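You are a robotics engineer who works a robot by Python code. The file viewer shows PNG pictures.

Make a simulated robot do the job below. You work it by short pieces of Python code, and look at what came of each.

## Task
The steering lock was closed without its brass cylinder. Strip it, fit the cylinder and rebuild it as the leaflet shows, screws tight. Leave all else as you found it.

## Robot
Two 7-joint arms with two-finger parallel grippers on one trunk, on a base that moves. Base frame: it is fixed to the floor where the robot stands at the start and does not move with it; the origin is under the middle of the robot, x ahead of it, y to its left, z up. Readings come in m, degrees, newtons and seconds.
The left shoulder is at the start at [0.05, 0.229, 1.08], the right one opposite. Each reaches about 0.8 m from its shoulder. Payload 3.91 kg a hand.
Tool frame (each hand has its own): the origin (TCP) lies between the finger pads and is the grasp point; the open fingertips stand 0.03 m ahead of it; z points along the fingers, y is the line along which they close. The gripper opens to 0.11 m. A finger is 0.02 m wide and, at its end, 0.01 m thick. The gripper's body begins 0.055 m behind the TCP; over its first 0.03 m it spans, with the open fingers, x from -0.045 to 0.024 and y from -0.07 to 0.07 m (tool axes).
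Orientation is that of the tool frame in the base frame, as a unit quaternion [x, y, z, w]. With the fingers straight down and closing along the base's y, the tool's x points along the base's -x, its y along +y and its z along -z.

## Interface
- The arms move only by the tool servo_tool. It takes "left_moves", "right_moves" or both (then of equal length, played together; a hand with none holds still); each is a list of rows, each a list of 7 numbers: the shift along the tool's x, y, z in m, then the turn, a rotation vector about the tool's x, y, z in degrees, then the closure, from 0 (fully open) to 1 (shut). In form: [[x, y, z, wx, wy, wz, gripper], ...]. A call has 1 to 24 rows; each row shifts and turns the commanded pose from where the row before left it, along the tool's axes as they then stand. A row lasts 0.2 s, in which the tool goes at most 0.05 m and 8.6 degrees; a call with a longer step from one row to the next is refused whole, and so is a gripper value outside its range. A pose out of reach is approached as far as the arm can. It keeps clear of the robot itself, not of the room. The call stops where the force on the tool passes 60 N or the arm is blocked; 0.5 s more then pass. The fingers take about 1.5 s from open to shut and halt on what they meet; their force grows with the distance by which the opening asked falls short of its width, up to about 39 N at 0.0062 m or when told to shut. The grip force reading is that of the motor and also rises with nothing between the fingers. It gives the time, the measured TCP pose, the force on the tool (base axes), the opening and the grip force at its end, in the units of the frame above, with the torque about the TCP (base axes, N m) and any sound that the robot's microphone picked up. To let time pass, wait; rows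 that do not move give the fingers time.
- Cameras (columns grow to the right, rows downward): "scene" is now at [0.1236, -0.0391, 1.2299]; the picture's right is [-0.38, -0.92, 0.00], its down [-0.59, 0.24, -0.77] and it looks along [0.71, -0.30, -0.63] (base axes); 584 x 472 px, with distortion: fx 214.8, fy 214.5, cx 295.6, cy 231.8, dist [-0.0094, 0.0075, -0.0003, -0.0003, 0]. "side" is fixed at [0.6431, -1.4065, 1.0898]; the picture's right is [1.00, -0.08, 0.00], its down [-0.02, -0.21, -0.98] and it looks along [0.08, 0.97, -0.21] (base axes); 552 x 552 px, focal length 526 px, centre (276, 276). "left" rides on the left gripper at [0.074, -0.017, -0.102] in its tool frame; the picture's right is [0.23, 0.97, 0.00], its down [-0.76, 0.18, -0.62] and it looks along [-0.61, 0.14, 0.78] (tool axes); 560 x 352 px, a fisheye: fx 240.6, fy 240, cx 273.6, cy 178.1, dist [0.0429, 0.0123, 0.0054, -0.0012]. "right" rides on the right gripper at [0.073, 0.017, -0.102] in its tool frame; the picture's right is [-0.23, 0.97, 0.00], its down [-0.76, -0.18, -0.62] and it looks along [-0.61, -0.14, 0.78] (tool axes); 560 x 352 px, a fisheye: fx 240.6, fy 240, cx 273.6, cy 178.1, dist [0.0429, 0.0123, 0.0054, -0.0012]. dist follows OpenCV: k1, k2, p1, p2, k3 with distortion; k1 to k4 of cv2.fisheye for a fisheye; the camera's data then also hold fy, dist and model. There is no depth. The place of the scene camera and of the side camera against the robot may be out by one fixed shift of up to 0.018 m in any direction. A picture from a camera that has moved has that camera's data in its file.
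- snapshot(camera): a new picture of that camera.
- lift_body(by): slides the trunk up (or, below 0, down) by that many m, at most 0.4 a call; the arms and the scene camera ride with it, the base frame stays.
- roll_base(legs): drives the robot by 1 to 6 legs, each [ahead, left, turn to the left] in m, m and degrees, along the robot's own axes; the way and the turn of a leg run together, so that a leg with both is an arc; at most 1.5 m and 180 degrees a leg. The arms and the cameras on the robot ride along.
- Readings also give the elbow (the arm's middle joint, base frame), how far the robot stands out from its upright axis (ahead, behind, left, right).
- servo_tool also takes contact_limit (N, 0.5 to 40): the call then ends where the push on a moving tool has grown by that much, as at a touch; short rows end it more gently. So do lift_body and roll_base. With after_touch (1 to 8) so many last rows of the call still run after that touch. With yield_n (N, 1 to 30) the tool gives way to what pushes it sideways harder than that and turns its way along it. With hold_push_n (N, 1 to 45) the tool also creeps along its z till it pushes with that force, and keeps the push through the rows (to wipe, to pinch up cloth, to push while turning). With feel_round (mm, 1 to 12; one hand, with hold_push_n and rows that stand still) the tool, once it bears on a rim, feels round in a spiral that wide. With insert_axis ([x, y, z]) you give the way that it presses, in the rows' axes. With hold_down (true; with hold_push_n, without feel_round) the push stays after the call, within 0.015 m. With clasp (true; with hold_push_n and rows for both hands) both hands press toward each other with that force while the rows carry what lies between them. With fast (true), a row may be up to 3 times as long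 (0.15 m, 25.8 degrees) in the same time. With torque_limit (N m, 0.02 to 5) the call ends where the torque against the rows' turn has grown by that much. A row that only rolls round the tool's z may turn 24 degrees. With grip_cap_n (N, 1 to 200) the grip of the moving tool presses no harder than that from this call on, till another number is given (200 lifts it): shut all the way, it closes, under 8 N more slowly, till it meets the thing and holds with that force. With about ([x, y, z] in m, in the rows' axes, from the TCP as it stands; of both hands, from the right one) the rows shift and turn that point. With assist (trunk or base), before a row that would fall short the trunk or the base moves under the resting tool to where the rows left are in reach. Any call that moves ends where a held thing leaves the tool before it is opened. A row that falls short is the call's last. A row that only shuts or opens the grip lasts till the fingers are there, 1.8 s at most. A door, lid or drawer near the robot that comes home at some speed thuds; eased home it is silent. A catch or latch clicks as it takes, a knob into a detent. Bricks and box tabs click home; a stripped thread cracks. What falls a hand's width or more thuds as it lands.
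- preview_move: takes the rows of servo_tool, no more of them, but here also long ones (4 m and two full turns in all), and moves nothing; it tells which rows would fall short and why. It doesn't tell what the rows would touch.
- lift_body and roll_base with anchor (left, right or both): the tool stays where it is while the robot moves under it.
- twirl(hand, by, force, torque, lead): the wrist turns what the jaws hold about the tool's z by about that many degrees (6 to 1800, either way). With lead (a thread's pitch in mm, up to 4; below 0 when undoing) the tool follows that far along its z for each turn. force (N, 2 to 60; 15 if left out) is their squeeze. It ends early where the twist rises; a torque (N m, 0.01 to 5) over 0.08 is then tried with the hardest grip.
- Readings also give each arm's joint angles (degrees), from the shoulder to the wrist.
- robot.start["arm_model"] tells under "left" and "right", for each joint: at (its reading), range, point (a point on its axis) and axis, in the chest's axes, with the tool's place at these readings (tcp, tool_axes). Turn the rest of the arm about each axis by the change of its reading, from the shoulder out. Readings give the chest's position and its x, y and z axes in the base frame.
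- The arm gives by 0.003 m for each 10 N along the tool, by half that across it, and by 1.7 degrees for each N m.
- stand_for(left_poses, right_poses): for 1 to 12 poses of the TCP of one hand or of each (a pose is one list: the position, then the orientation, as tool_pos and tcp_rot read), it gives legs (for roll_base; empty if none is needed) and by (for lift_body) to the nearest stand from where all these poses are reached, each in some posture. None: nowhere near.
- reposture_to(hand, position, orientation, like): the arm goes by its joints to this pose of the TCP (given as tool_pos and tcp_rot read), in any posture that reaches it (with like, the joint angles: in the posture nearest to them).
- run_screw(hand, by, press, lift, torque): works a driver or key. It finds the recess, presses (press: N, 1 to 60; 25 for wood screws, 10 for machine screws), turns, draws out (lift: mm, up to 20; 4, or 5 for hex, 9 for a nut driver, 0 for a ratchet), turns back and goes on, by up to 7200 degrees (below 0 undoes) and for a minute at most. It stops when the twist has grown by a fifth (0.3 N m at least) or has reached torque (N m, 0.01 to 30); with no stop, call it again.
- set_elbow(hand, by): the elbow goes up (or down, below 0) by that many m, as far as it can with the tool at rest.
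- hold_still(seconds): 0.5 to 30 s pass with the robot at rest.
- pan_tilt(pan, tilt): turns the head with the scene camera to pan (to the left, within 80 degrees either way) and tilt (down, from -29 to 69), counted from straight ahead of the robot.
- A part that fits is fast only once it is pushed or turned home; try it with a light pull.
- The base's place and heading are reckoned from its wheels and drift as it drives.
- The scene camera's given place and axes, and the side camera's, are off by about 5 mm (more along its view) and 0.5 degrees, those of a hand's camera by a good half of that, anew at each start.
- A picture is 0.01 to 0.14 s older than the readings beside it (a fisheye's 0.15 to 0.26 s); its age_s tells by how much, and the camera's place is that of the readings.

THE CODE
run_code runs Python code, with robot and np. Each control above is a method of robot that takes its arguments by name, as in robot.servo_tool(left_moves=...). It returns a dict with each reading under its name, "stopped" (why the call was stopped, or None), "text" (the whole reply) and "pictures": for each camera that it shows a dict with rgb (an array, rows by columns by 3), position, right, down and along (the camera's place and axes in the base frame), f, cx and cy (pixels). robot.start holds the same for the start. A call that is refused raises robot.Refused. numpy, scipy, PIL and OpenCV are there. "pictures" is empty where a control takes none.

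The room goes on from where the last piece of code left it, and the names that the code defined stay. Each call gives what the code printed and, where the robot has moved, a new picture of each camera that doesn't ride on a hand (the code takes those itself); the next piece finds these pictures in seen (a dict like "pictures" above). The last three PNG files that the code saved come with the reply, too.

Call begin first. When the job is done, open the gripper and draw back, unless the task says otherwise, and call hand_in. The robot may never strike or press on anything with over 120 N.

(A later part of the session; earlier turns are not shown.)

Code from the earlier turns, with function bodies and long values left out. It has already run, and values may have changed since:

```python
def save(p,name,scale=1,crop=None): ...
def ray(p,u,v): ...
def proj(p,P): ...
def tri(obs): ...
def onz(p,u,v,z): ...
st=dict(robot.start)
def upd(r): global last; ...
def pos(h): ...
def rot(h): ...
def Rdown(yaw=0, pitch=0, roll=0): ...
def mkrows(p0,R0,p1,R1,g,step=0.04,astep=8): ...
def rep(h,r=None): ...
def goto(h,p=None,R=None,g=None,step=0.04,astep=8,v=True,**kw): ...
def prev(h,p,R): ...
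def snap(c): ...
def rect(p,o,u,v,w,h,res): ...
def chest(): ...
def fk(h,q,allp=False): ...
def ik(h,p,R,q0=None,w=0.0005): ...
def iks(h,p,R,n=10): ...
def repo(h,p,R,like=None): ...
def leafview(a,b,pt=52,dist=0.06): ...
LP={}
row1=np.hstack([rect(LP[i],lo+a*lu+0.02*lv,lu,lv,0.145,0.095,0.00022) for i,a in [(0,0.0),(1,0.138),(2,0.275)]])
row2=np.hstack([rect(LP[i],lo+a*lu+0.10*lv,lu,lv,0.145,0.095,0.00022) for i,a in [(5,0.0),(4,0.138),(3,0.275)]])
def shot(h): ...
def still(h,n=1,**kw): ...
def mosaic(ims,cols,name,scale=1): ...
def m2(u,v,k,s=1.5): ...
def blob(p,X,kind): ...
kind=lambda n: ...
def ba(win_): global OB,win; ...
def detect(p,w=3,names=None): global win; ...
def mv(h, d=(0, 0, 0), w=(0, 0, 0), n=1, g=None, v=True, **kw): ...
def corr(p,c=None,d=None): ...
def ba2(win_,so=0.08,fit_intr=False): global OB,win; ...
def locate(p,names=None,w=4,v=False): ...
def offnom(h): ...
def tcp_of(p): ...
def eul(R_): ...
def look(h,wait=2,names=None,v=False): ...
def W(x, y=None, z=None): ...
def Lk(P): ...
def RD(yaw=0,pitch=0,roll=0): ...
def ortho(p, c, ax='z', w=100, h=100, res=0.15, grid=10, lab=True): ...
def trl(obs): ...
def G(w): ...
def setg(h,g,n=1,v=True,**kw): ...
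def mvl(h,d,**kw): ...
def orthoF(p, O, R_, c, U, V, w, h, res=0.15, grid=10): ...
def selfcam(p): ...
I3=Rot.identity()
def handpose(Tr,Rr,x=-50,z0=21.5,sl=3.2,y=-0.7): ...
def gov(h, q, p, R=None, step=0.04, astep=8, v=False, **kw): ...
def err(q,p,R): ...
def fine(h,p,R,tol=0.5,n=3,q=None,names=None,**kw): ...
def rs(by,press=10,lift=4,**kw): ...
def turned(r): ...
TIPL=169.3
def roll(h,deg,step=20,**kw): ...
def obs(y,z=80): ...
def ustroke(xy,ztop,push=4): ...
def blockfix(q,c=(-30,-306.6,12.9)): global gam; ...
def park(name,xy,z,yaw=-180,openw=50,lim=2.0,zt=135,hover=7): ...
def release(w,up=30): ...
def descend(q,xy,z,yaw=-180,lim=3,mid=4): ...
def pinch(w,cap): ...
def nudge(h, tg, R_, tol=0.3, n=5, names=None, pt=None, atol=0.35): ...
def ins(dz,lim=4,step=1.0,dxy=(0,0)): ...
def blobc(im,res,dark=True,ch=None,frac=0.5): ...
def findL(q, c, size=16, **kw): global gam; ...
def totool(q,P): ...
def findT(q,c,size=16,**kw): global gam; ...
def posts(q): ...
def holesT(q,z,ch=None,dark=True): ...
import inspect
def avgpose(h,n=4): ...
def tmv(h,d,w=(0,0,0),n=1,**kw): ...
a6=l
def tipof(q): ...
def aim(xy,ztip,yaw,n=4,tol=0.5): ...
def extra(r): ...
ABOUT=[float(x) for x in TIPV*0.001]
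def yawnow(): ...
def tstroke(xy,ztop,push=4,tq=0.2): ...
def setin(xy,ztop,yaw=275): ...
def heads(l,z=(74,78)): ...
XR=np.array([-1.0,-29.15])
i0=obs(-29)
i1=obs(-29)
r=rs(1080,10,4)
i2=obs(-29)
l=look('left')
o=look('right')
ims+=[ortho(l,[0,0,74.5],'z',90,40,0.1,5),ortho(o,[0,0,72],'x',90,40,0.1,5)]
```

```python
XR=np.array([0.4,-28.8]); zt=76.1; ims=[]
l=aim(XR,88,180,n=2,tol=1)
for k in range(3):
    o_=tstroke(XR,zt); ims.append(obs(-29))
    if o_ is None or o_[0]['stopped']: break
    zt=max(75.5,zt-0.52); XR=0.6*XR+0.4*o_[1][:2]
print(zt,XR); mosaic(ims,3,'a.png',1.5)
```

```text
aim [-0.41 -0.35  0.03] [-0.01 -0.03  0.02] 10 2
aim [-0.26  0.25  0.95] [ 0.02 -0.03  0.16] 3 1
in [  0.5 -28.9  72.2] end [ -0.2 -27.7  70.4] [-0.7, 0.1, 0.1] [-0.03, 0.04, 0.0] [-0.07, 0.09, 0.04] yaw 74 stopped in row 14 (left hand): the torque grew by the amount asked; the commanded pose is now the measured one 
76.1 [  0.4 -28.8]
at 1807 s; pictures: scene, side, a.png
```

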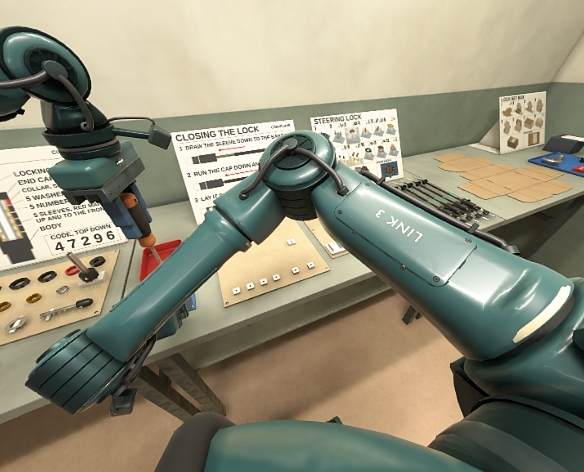

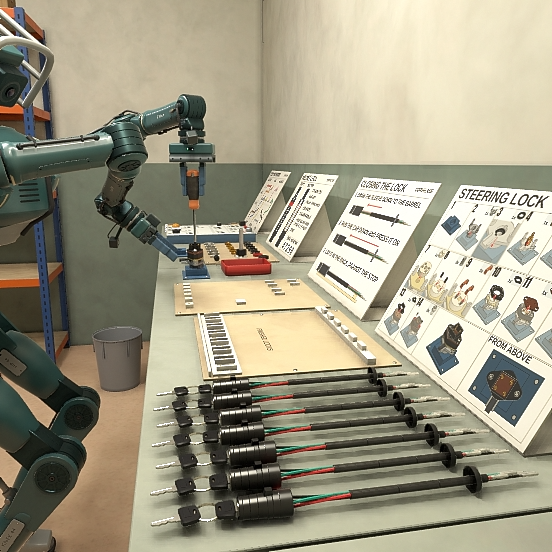

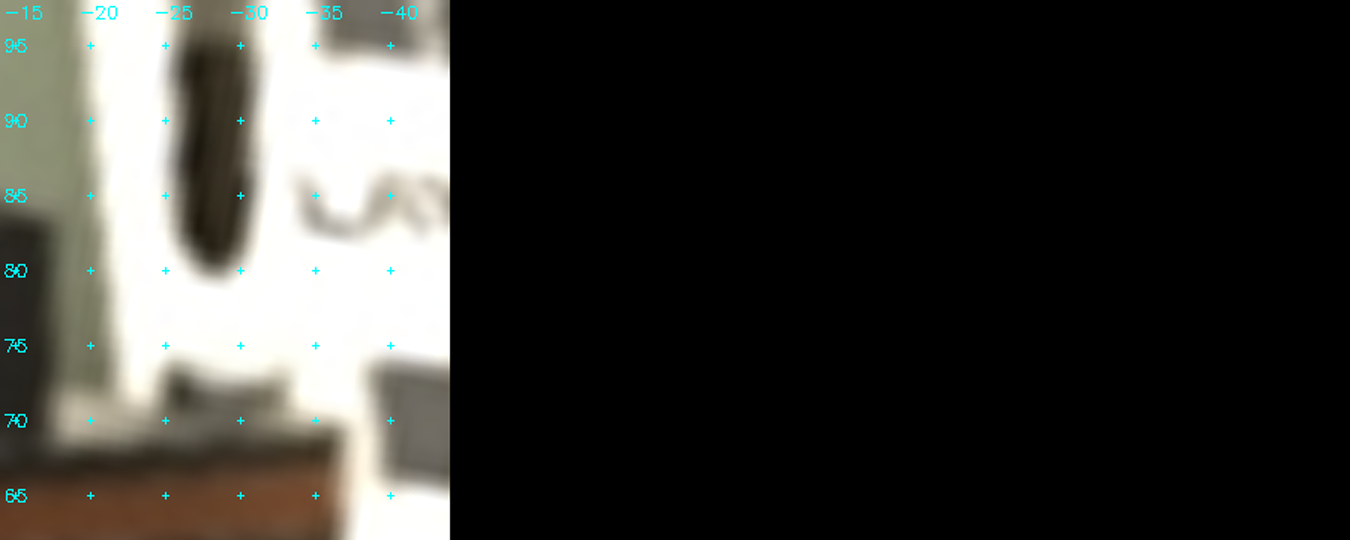

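```python
def tighten(lim,push=8,step=5,n=24):
    log=[]
    for k in range(n):
        r=upd(robot.servo_tool(left_moves=[[0,0,0,0,0,step,1.0],[0,0,0,0,0,0,1.0],[0,0,0,0,0,0,1.0]],hold_push_n=push,about=ABOUT))
        log.append((round(yawnow(),1),st['left_moment'][2],st['left_force'],round(Lk(pos('left'))[2]-TIPL,1),r['stopped'],r.get('sound')))
        print(log[-1],[x for x in extra(r) if 'joints allow' not in x])
        if st['left_moment'][2]>=lim or r['stopped'] or r.get('sound'): break
    return log
XR=np.array([-0.4,-28.4])
mvl('left',[0,0,2],v=False); roll('left',257-yawnow(),24,about=ABOUT)
t1=setin(XR,75.5,yaw=257); print(t1)
if t1 is not None:
    lg=tighten(0.45)
    print(tipof(look('left',1))); save(obs(-29),'a.png',2)
```

```text
aim [-0.51 -0.35 -0.14] [ 0.36  0.15 -0.11] 4 1
[ -1.4416 -29.1081  71.5544]
(np.float64(252.0), 0.01, [-1.3, -0.8, 6.9], np.float64(70.7), None, None) []
(np.float64(247.5), 0.2, [-1.3, 0.7, 5.9], np.float64(70.7), None, None) []
(np.float64(242.5), 0.18, [-2.1, 0.3, 7.2], np.float64(70.7), None, None) []
(np.float64(237.5), 0.23, [-1.4, -0.7, 7.9], np.float64(71.3), None, None) []
(np.float64(232.4), 0.2, [-2.2, 0.2, 7.3], np.float64(70.5), None, None) []
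(np.float64(227.4), 0.22, [-0.8, 0.4, 8.1], np.float64(71.6), None, None) []
(np.float64(222.6), 0.27, [-1.3, 0.4, 8.1], np.float64(69.7), None, None) []
(np.float64(217.6), 0.22, [-1.4, 0.3, 6.2], np.float64(69.7), None, None) []
(np.float64(212.7), 0.28, [-1.6, 0.0, 8.6], np.float64(69.7), None, None) []
(np.float64(207.8), 0.29, [-1.1, 0.9, 6.4], np.float64(69.7), None, None) []
(np.float64(202.9), 0.33, [-1.5, 0.7, 7.5], np.float64(71.7), None, None) []
(np.float64(197.7), 0.29, [-0.4, 0.2, 6.6], np.float64(70.5), None, None) []
(np.float64(192.6), 0.32, [-0.9, 0.8, 7.1], np.float64(70.5), None, None) []
(np.float64(188.0), 0.34, [-1.5, 0.4, 8.1], np.float64(71.1), None, None) []
(np.float64(182.8), 0.35, [-1.5, -0.2, 7.5], np.float64(71.4), None, None) []
(np.float64(178.0), 0.39, [-1.8, 1.2, 6.7], np.float64(71.3), None, None) []
(np.float64(172.8), 0.35, [-0.9, 0.3, 6.7], np.float64(70.5), None, None) []
(np.float64(167.9), 0.37, [-1.2, -0.1, 7.0], np.float64(70.3), None, None) []
(np.float64(162.9), 0.39, [-0.2, 0.4, 7.3], np.float64(70.3), None, None) []
(np.float64(158.1), 0.41, [0.3, 1.4, 7.3], np.float64(71.4), None, None) []
(np.float64(152.9), 0.43, [-1.0, -0.3, 6.3], np.float64(70.3), None, None) []
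(np.float64(148.1), 0.45, [-0.2, 0.4, 6.7], np.float64(70.3), None, None) []
[ -1.1513 -28.0133  71.5559]
at 1834 s; pictures: scene, side, a.png
```

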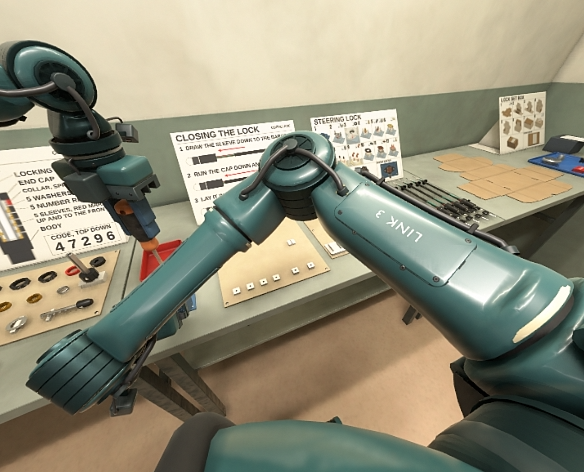

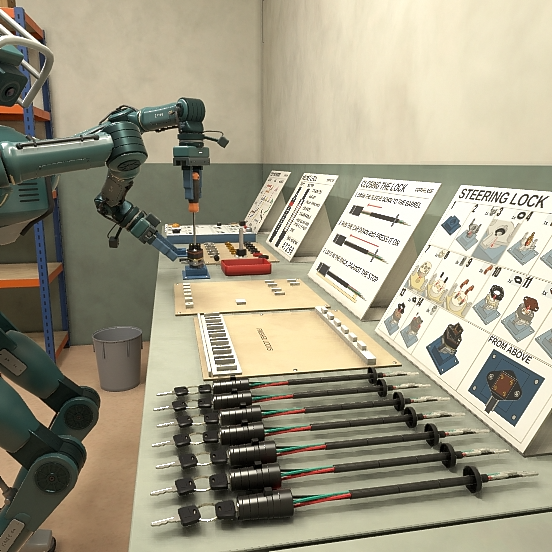

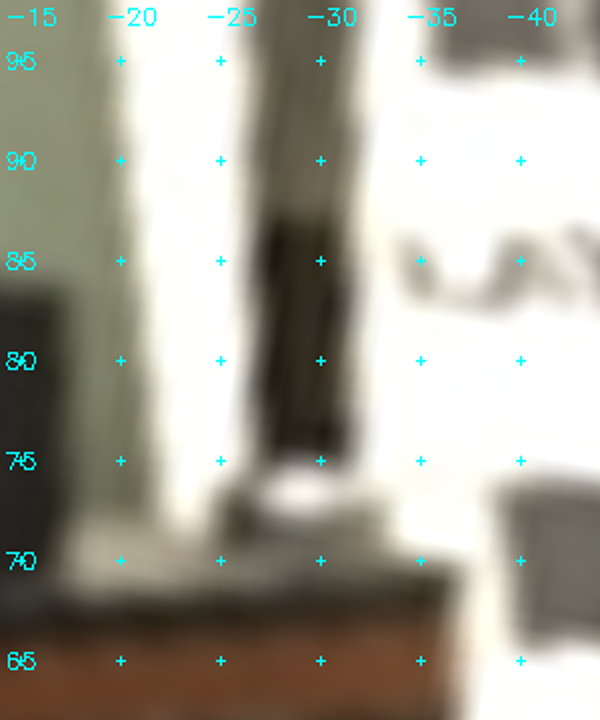

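```python
import linecache,re
fn=rs.__code__.co_filename; print(fn, tighten.__code__.co_filename)
pat=re.sub(r'\d+',r'\\d+',re.escape(fn))
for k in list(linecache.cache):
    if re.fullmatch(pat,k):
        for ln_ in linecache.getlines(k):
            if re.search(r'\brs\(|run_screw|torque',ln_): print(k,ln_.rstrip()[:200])
```

```text
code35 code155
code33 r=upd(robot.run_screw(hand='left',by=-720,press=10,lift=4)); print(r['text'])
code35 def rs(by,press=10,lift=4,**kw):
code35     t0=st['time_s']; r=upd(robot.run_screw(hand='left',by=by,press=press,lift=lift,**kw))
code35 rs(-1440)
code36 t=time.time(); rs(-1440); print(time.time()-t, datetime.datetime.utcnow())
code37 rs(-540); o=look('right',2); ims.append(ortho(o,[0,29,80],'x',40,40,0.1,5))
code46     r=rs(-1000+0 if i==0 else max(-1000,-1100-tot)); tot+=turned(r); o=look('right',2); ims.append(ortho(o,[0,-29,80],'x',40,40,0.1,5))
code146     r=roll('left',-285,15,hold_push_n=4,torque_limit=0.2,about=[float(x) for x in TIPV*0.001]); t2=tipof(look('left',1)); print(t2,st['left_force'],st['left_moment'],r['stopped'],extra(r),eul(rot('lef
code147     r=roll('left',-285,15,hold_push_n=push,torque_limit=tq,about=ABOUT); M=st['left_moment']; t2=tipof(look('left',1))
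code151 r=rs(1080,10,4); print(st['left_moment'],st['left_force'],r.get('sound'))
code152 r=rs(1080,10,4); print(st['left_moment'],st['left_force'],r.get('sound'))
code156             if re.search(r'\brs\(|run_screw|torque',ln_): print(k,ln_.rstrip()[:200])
at 1834 s; pictures: none, as the robot has not moved
```

```python
print(type(LP), len(LP), type(row1), getattr(row1,'shape',None), getattr(row2,'shape',None))
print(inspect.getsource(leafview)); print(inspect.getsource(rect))
s=snap('side'); save(s,'a.png',5,crop=(390,180,552,460))
for i_,p in enumerate(LP if isinstance(LP,list) else LP.values()): print(i_,type(p))
```

```text
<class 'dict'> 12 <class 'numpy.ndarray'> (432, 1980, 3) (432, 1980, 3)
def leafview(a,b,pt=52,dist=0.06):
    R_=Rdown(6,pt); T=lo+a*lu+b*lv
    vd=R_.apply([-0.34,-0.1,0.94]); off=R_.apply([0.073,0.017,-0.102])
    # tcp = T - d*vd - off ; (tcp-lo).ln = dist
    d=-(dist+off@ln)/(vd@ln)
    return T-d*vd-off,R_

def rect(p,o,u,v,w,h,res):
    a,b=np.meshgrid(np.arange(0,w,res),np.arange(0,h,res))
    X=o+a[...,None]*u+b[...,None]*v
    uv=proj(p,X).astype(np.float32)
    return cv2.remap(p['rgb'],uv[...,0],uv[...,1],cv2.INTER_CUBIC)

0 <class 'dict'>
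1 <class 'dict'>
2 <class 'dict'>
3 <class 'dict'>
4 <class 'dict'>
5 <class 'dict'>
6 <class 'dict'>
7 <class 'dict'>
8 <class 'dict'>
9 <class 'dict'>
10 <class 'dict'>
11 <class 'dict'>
at 1834 s; pictures: a.png
```

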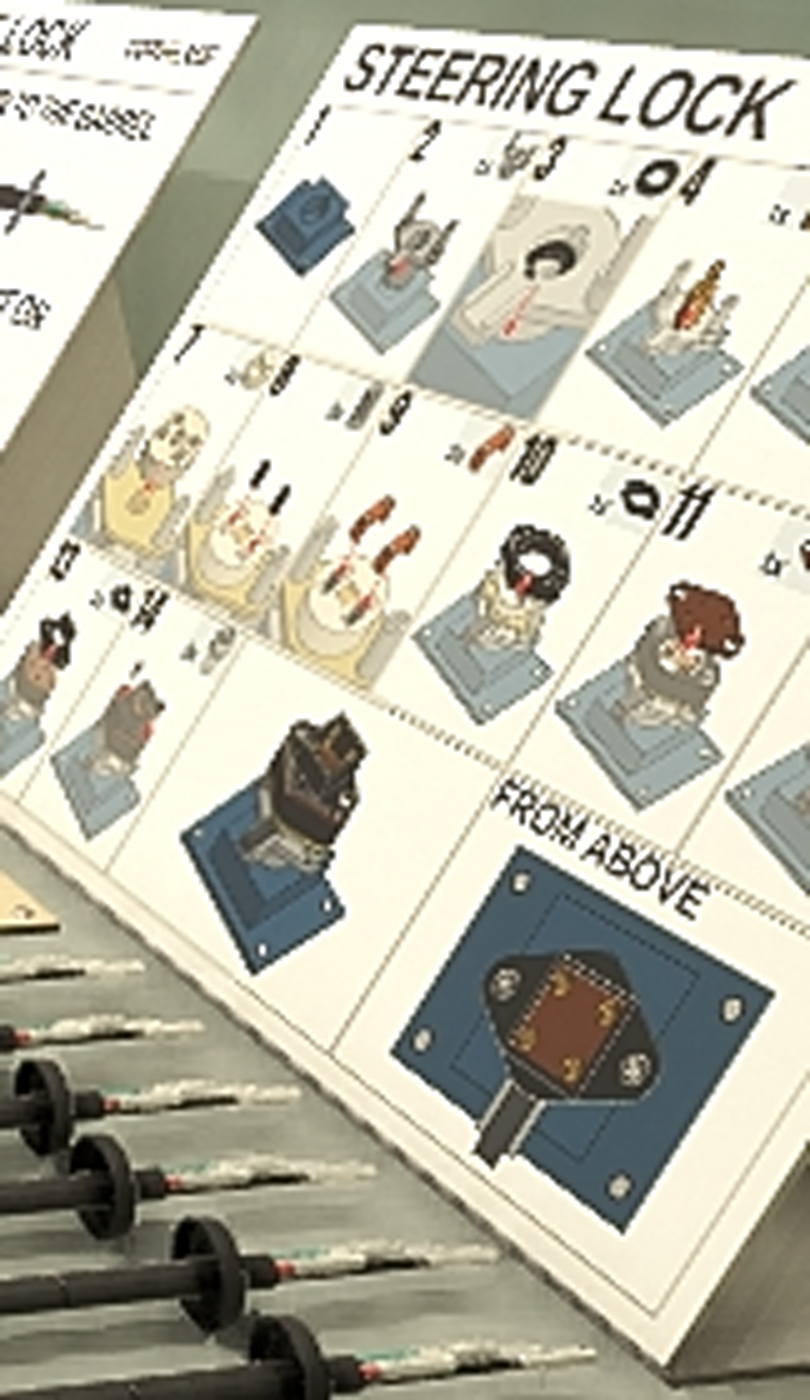

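```python
lg=tighten(0.60,push=9,n=13)
print(tipof(look('left',1))); i0=obs(-29)
# unload the twist, then lift
roll('left',3,3,about=ABOUT); print(st['left_moment'])
mvl('left',[0,0,8],n=6,contact_limit=12); i1=obs(-29)
mvl('left',[0,0,18],n=3)
mosaic([i0,i1],2,'a.png',2)
```

```text
(np.float64(143.2), 0.58, [-0.9, 0.3, 9.1], np.float64(70.3), None, None) []
(np.float64(140.1), 1.41, [-1.0, -0.3, 8.4], np.float64(69.8), None, None) []
[ -0.2139 -28.6864  71.3223]
[0.07, -0.03, 0.31]
left p [ 0.5491 -0.0138  1.0392] e [  0.1  -0.1 146.8] F [0.6, -0.5, -7.4] M [-0.09, -0.08, 0.49] op 0.033 gf 39.8 stop None 
left p [ 0.55   -0.0105  1.044 ] e [ -0.1  -0.6 147.8] F [1.7, 1.6, -40.5] M [0.05, -0.2, 1.06] op 0.0331 gf 38.9 stop None
at 1840 s; pictures: scene, side, a.png
```

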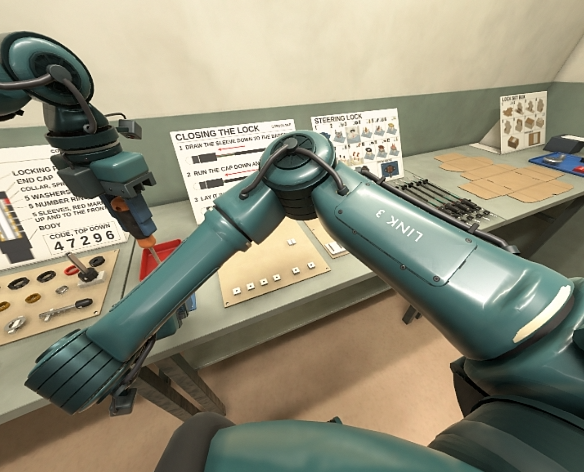

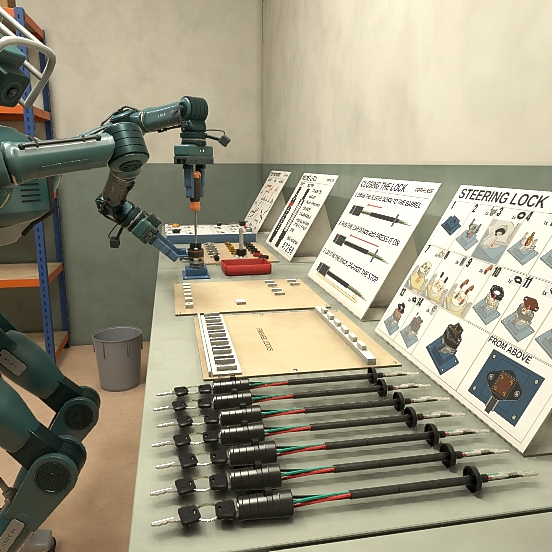

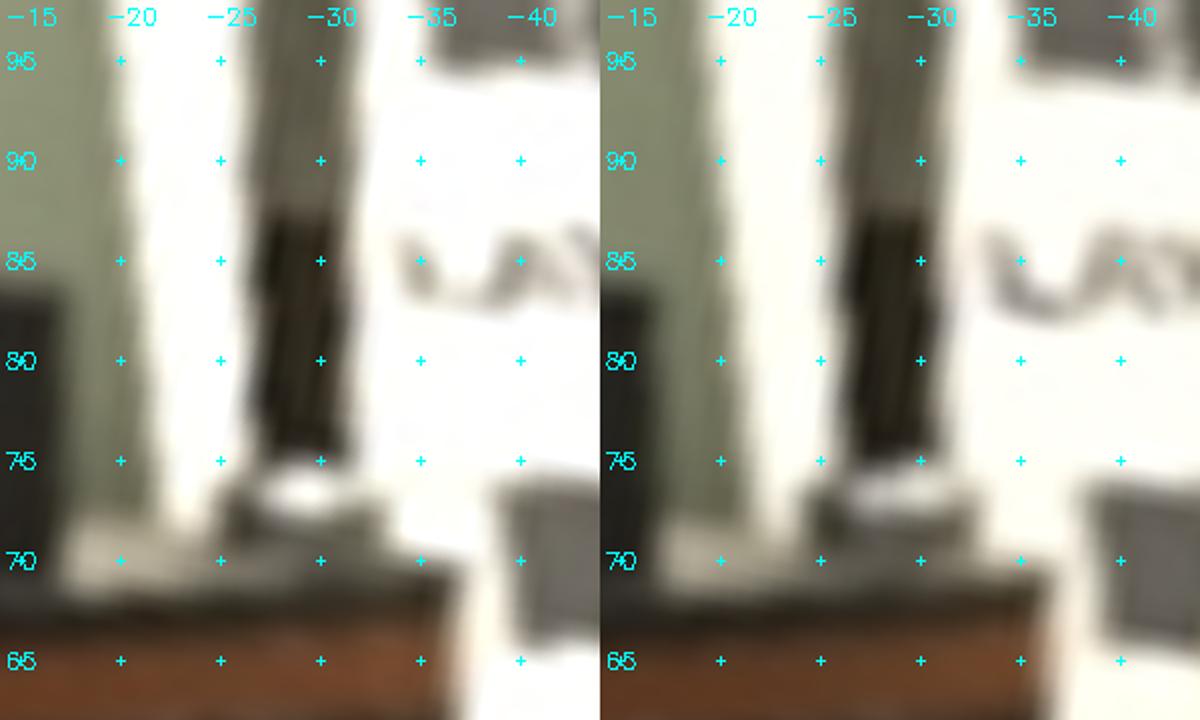

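```python
p=shot('right'); p['n']=locate(p); o0=corr(p)
for k in range(8):
    Fz=st['left_force'][2]
    if Fz>-1.5: break
    d=min(6,max(1,-Fz*0.3*0.6))
    r=mvl('left',[0,0,-d],n=3,v=False); print(round(d,1),Lk(pos('left')).round(1),st['left_force'],st['left_moment'],st['left_opening'],r['stopped'],r.get('sound'))
o1_=look('right'); l=look('left'); print(tipof(l),st['left_force'],st['left_moment'],yawnow())
gam=0.7
mosaic([ortho(o,[0,0,50],'x',110,100,0.18,10),ortho(o0,[0,0,50],'x',110,100,0.18,10),ortho(o1_,[0,0,50],'x',110,100,0.18,10)],3,'a.png',1.05); gam=1
mosaic([orthoF(selfcam(p_),np.zeros(3),I3,[0,0,70],[0,1,0],[0,0,-1],70,240,0.25,10) for p_ in (l,a6)],2,'b.png',1.2)
```

```text
6 [  3.2 -27.2 244.5] [0.4, 1.3, -29.2] [0.23, -0.1, 0.91] 0.0331 None None
5.3 [  2.6 -27.3 243.7] [0.2, 1.4, -18.0] [0.32, -0.02, 0.77] 0.0331 None None
3.2 [  2.2 -28.4 243.2] [0.5, 1.4, -9.9] [0.24, -0.12, 0.47] 0.0331 None None
1.8 [  1.1 -30.7 243. ] [0.8, 1.6, -4.1] [0.14, 0.0, 0.29] 0.0331 None None
1 [  1.1 -30.6 242.9] [0.4, 0.8, -3.0] [0.11, -0.08, 0.25] 0.0331 None None
1 [ -1.7 -29.8 241.8] [-0.4, 0.2, -2.0] [0.0, -0.02, 0.11] 0.0331 None None
1 [ -1.5 -29.8 241.8] [0.3, 0.8, -0.4] [-0.03, -0.02, -0.03] 0.0331 None None
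[ -0.9173 -28.0912  73.4346] [-0.1, -0.1, -1.1] [-0.01, -0.02, 0.01] 140.0145309551163
at 1847 s; pictures: scene, side, a.png, b.png
```

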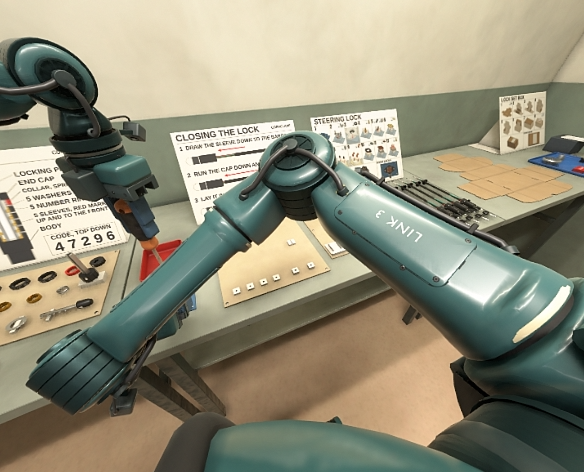

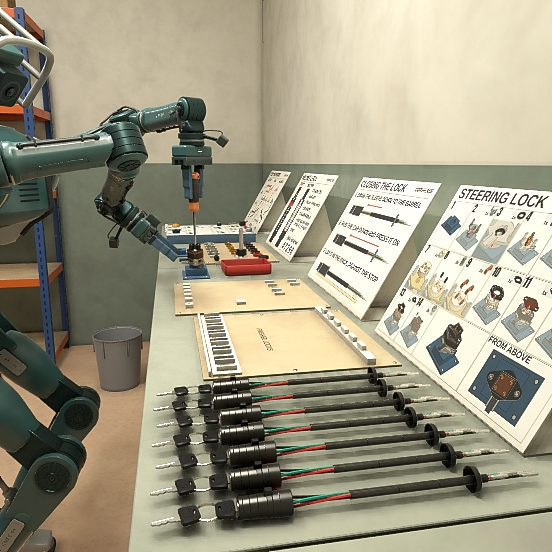

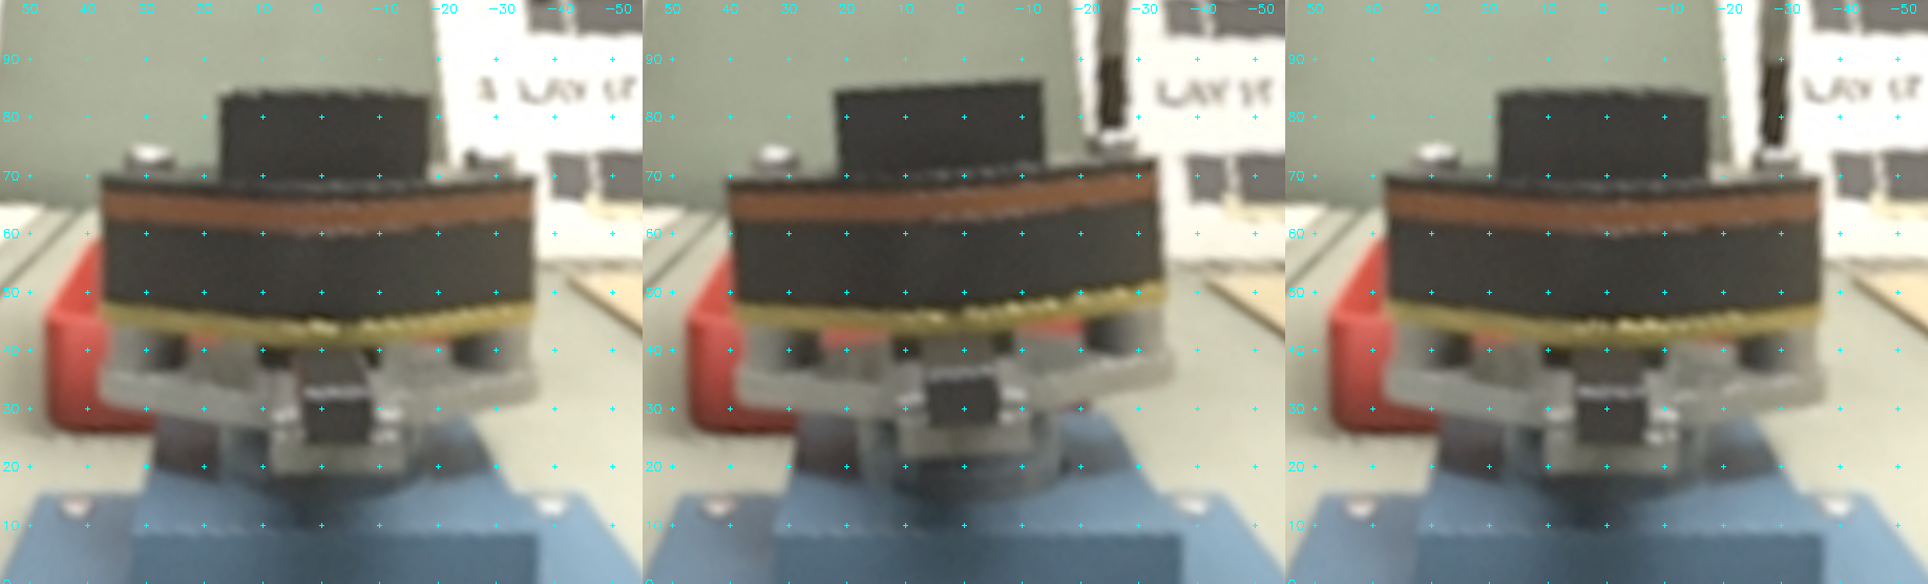

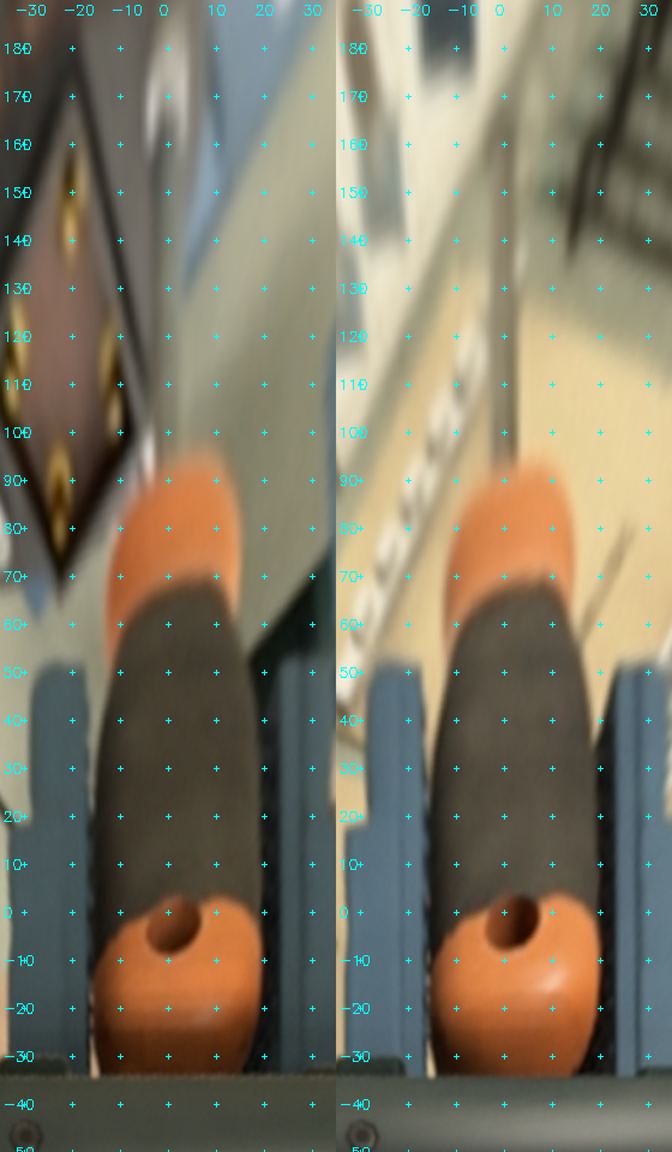

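```python
def liftout(n=10):
    for k in range(6):
        still('left',2); M=st['left_moment'][2]
        if abs(M)<0.06: break
        roll('left',float(np.clip(M*3,0.8,3) if M>0 else -0.8),3,about=ABOUT)
    print('untwisted',st['left_moment'],st['left_force'],round(yawnow(),1))
    for k in range(n):
        r=mvl('left',[0,0,1.2],v=False); F=st['left_force'][2]
        if F<-3.0:
            print('sticks',k,st['left_force'],st['left_moment']); mvl('left',[0,0,-1.5],v=False); return False
    print('out',tipof(look('left')).round(1),st['left_force'],st['left_moment']); return True
roll('left',1.5,3,about=ABOUT)
ok=liftout(7); i0=obs(-29)
if ok:
    r=mvl('left',[0,0,16],n=8,contact_limit=2.5); l=look('left'); o2=look('right'); print(tipof(l))
    mosaic([ortho(l,[0,0,74.5],'z',90,40,0.1,5),ortho(o2,[0,0,72],'x',90,40,0.1,5)],1,'a.png',1.3)
else: save(i0,'a.png',2)
```

```text
untwisted [-0.02, 0.01, 0.0] [0.0, -0.2, -1.0] 141.5
out [ -0.6 -28.   82.1] [-0.6, 1.0, -1.5] [0.0, 0.01, -0.03]
left p [ 0.5477 -0.0147  1.0672] e [ -0.2  -0.2 147.6] F [0.4, 0.3, 0.1] M [0.0, 0.02, 0.02] op 0.0331 gf 39.2 stop None 
[ -0.1414 -28.0331  97.9345]
at 1855 s; pictures: scene, side, a.png
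```

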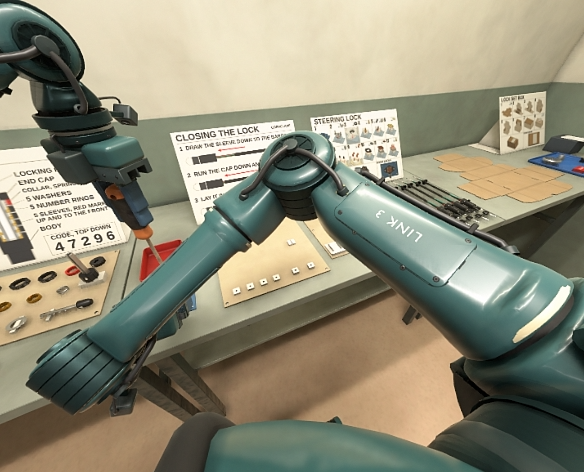

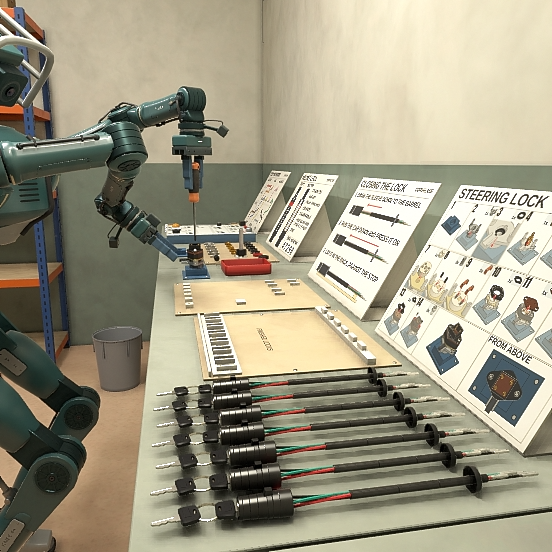

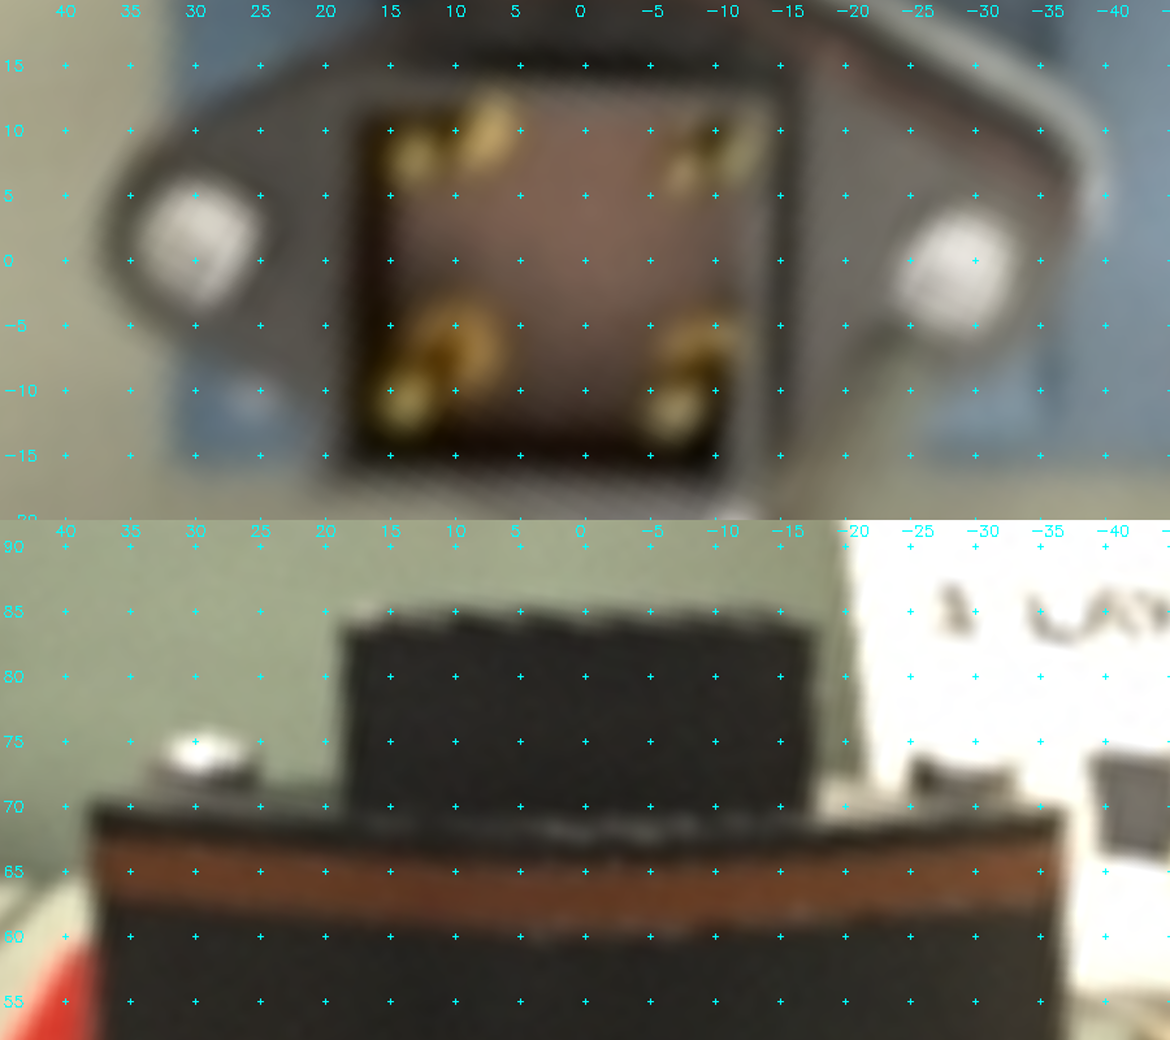

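```python
XL=np.array([1.15,29.6])
mvl('left',[1.2,57.6,0],n=5,v=False)
roll('left',213-yawnow(),24,about=ABOUT)
l=aim(XL,88,213,n=2,tol=1)
t1=setin(XL,75.5,yaw=213); print(t1)
if t1 is not None:
    lg=tighten(0.40,push=8,step=5,n=28)
    if not lg[-1][4] and lg[-1][1]<0.6: lg=tighten(0.65,push=8,step=1.5,n=24)
    print(tipof(look('left',1))); save(obs(29),'a.png',2)
```

```text
aim [-0.23 -0.51  1.48] [0.22 0.08 0.3 ] 6 1
aim [0.26 0.14 0.5 ] [0.17 0.01 0.25] 5 2
[ 1.2469 29.3871 72.3002]
(np.float64(208.1), 0.02, [-1.6, -0.2, 8.8], np.float64(70.1), None, None) []
(np.float64(203.6), 0.26, [-1.4, 0.9, 7.8], np.float64(70.6), None, None) []
(np.float64(198.7), 0.28, [-1.5, 1.2, 7.8], np.float64(69.5), None, None) []
(np.float64(193.5), 0.28, [-1.9, 1.4, 6.3], np.float64(69.5), None, None) []
(np.float64(188.7), 0.3, [-1.4, -0.1, 6.8], np.float64(69.5), None, None) []
(np.float64(183.8), 0.31, [-1.0, 0.9, 7.5], np.float64(71.1), None, None) []
(np.float64(178.9), 0.33, [-1.0, 0.0, 7.0], np.float64(71.3), None, None) []
(np.float64(173.8), 0.32, [-0.2, 0.4, 7.3], np.float64(71.2), None, None) []
(np.float64(168.7), 0.38, [-1.2, 1.0, 6.7], np.float64(70.7), None, None) []
(np.float64(164.1), 0.35, [-1.3, 0.2, 7.2], np.float64(71.8), None, None) []
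(np.float64(158.9), 0.41, [-1.9, 0.7, 6.8], np.float64(70.8), None, None) []
(np.float64(157.5), 0.37, [-1.1, 0.2, 6.6], np.float64(70.5), None, None) []
(np.float64(155.9), 0.4, [-1.7, 0.8, 7.1], np.float64(70.9), None, None) []
(np.float64(154.4), 0.41, [-0.4, -0.3, 6.5], np.float64(69.7), None, None) []
(np.float64(152.9), 0.42, [-1.9, 0.7, 6.7], np.float64(71.9), None, None) []
(np.float64(151.5), 0.41, [-1.8, 1.2, 6.4], np.float64(71.9), None, None) []
(np.float64(149.8), 0.41, [-1.7, 0.6, 7.4], np.float64(71.9), None, None) []
(np.float64(148.4), 0.36, [-1.3, 0.8, 6.6], np.float64(70.3), None, None) []
(np.float64(147.0), 0.4, [-1.0, 0.0, 6.6], np.float64(70.2), None, None) []
(np.float64(145.6), 0.39, [-1.5, 0.1, 6.3], np.float64(69.8), None, None) []
(np.float64(143.7), 0.42, [-0.9, -0.2, 6.9], np.float64(71.5), None, None) []
(np.float64(142.4), 0.44, [-1.2, 0.2, 7.0], np.float64(69.2), None, None) []
(np.float64(141.1), 0.43, [-0.7, 0.2, 7.2], np.float64(69.2), None, None) []
(np.float64(139.4), 0.41, [-1.1, -0.4, 6.3], np.float64(70.3), None, None) []
(np.float64(137.9), 0.41, [-1.5, -0.8, 7.3], np.float64(71.8), None, None) []
(np.float64(136.5), 0.45, [-0.9, -0.6, 5.8], np.float64(71.8), None, None) []
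(np.float64(134.9), 0.43, [-0.7, 0.6, 6.9], np.float64(71.8), None, None) []
(np.float64(133.7), 0.45, [-0.6, -0.3, 6.8], np.float64(71.8), None, None) []
(np.float64(131.8), 0.45, [-1.5, 0.0, 6.7], np.float64(70.7), None, None) []
(np.float64(130.6), 0.41, [-0.7, -0.3, 8.3], np.float64(70.7), None, None) []
(np.float64(129.9), 0.97, [-0.7, 0.1, 8.3], np.float64(70.7), None, None) []
[ 2.0736 29.8141 72.0877]
at 1891 s; pictures: scene, side, a.png
```

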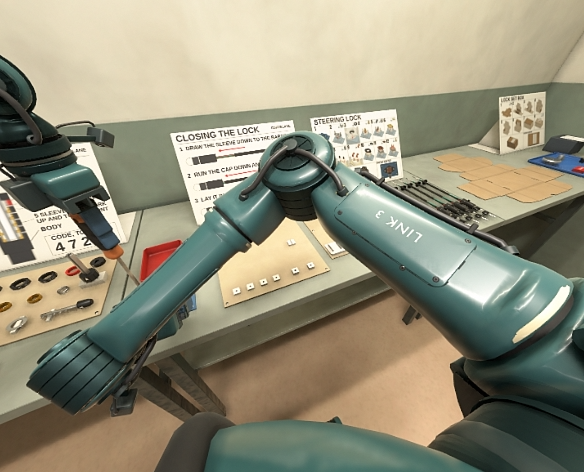

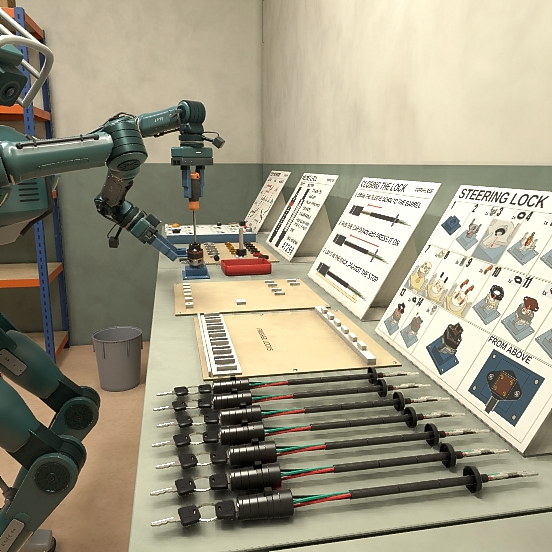

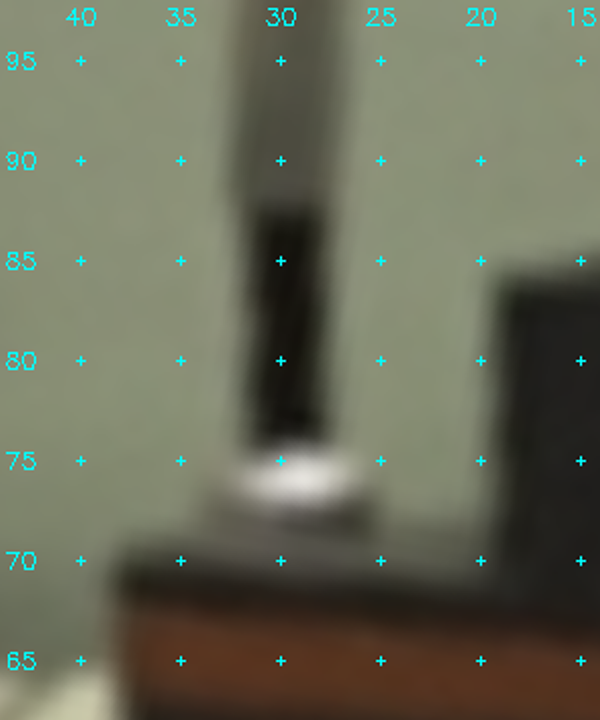

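```python
for k in range(8):
    roll('left',1.5,3,about=ABOUT); still('left',2); print(round(yawnow(),1),st['left_moment'],st['left_force'])
    if st['left_moment'][2]<0.05: break
roll('left',1.2,3,about=ABOUT); print(round(yawnow(),1),st['left_moment'],st['left_force'])
ok=liftout(9); i0=obs(29)
if ok:
    r=mvl('left',[0,0,18],n=8,contact_limit=2.5); l=look('left'); o2=look('right'); print(tipof(l))
    gam=0.7; mosaic([ortho(l,[0,0,74.5],'z',110,50,0.1,5),ortho(o2,[0,0,50],'x',110,90,0.1,5)],1,'a.png',1); gam=1
else: save(i0,'a.png',2)
```

```text
130.3 [0.04, 0.1, 0.42] [-0.3, 0.1, 8.4]
131.0 [0.07, 0.12, 0.04] [0.1, 0.7, 8.8]
131.9 [0.07, 0.11, -0.03] [-0.7, 0.0, 9.3]
untwisted [0.06, 0.13, -0.03] [-1.2, 1.1, 9.8] 132.0
out [ 2.3 29.6 79. ] [0.0, -0.7, -0.7] [0.0, 0.02, 0.01]
left p [0.544  0.0429 1.0641] e [ -0.2  -0.2 138.3] F [0.3, -0.8, -0.9] M [-0.01, 0.02, -0.03] op 0.0331 gf 39.2 stop None 
[ 2.4    29.7557 96.0865]
at 1902 s; pictures: scene, side, a.png
```

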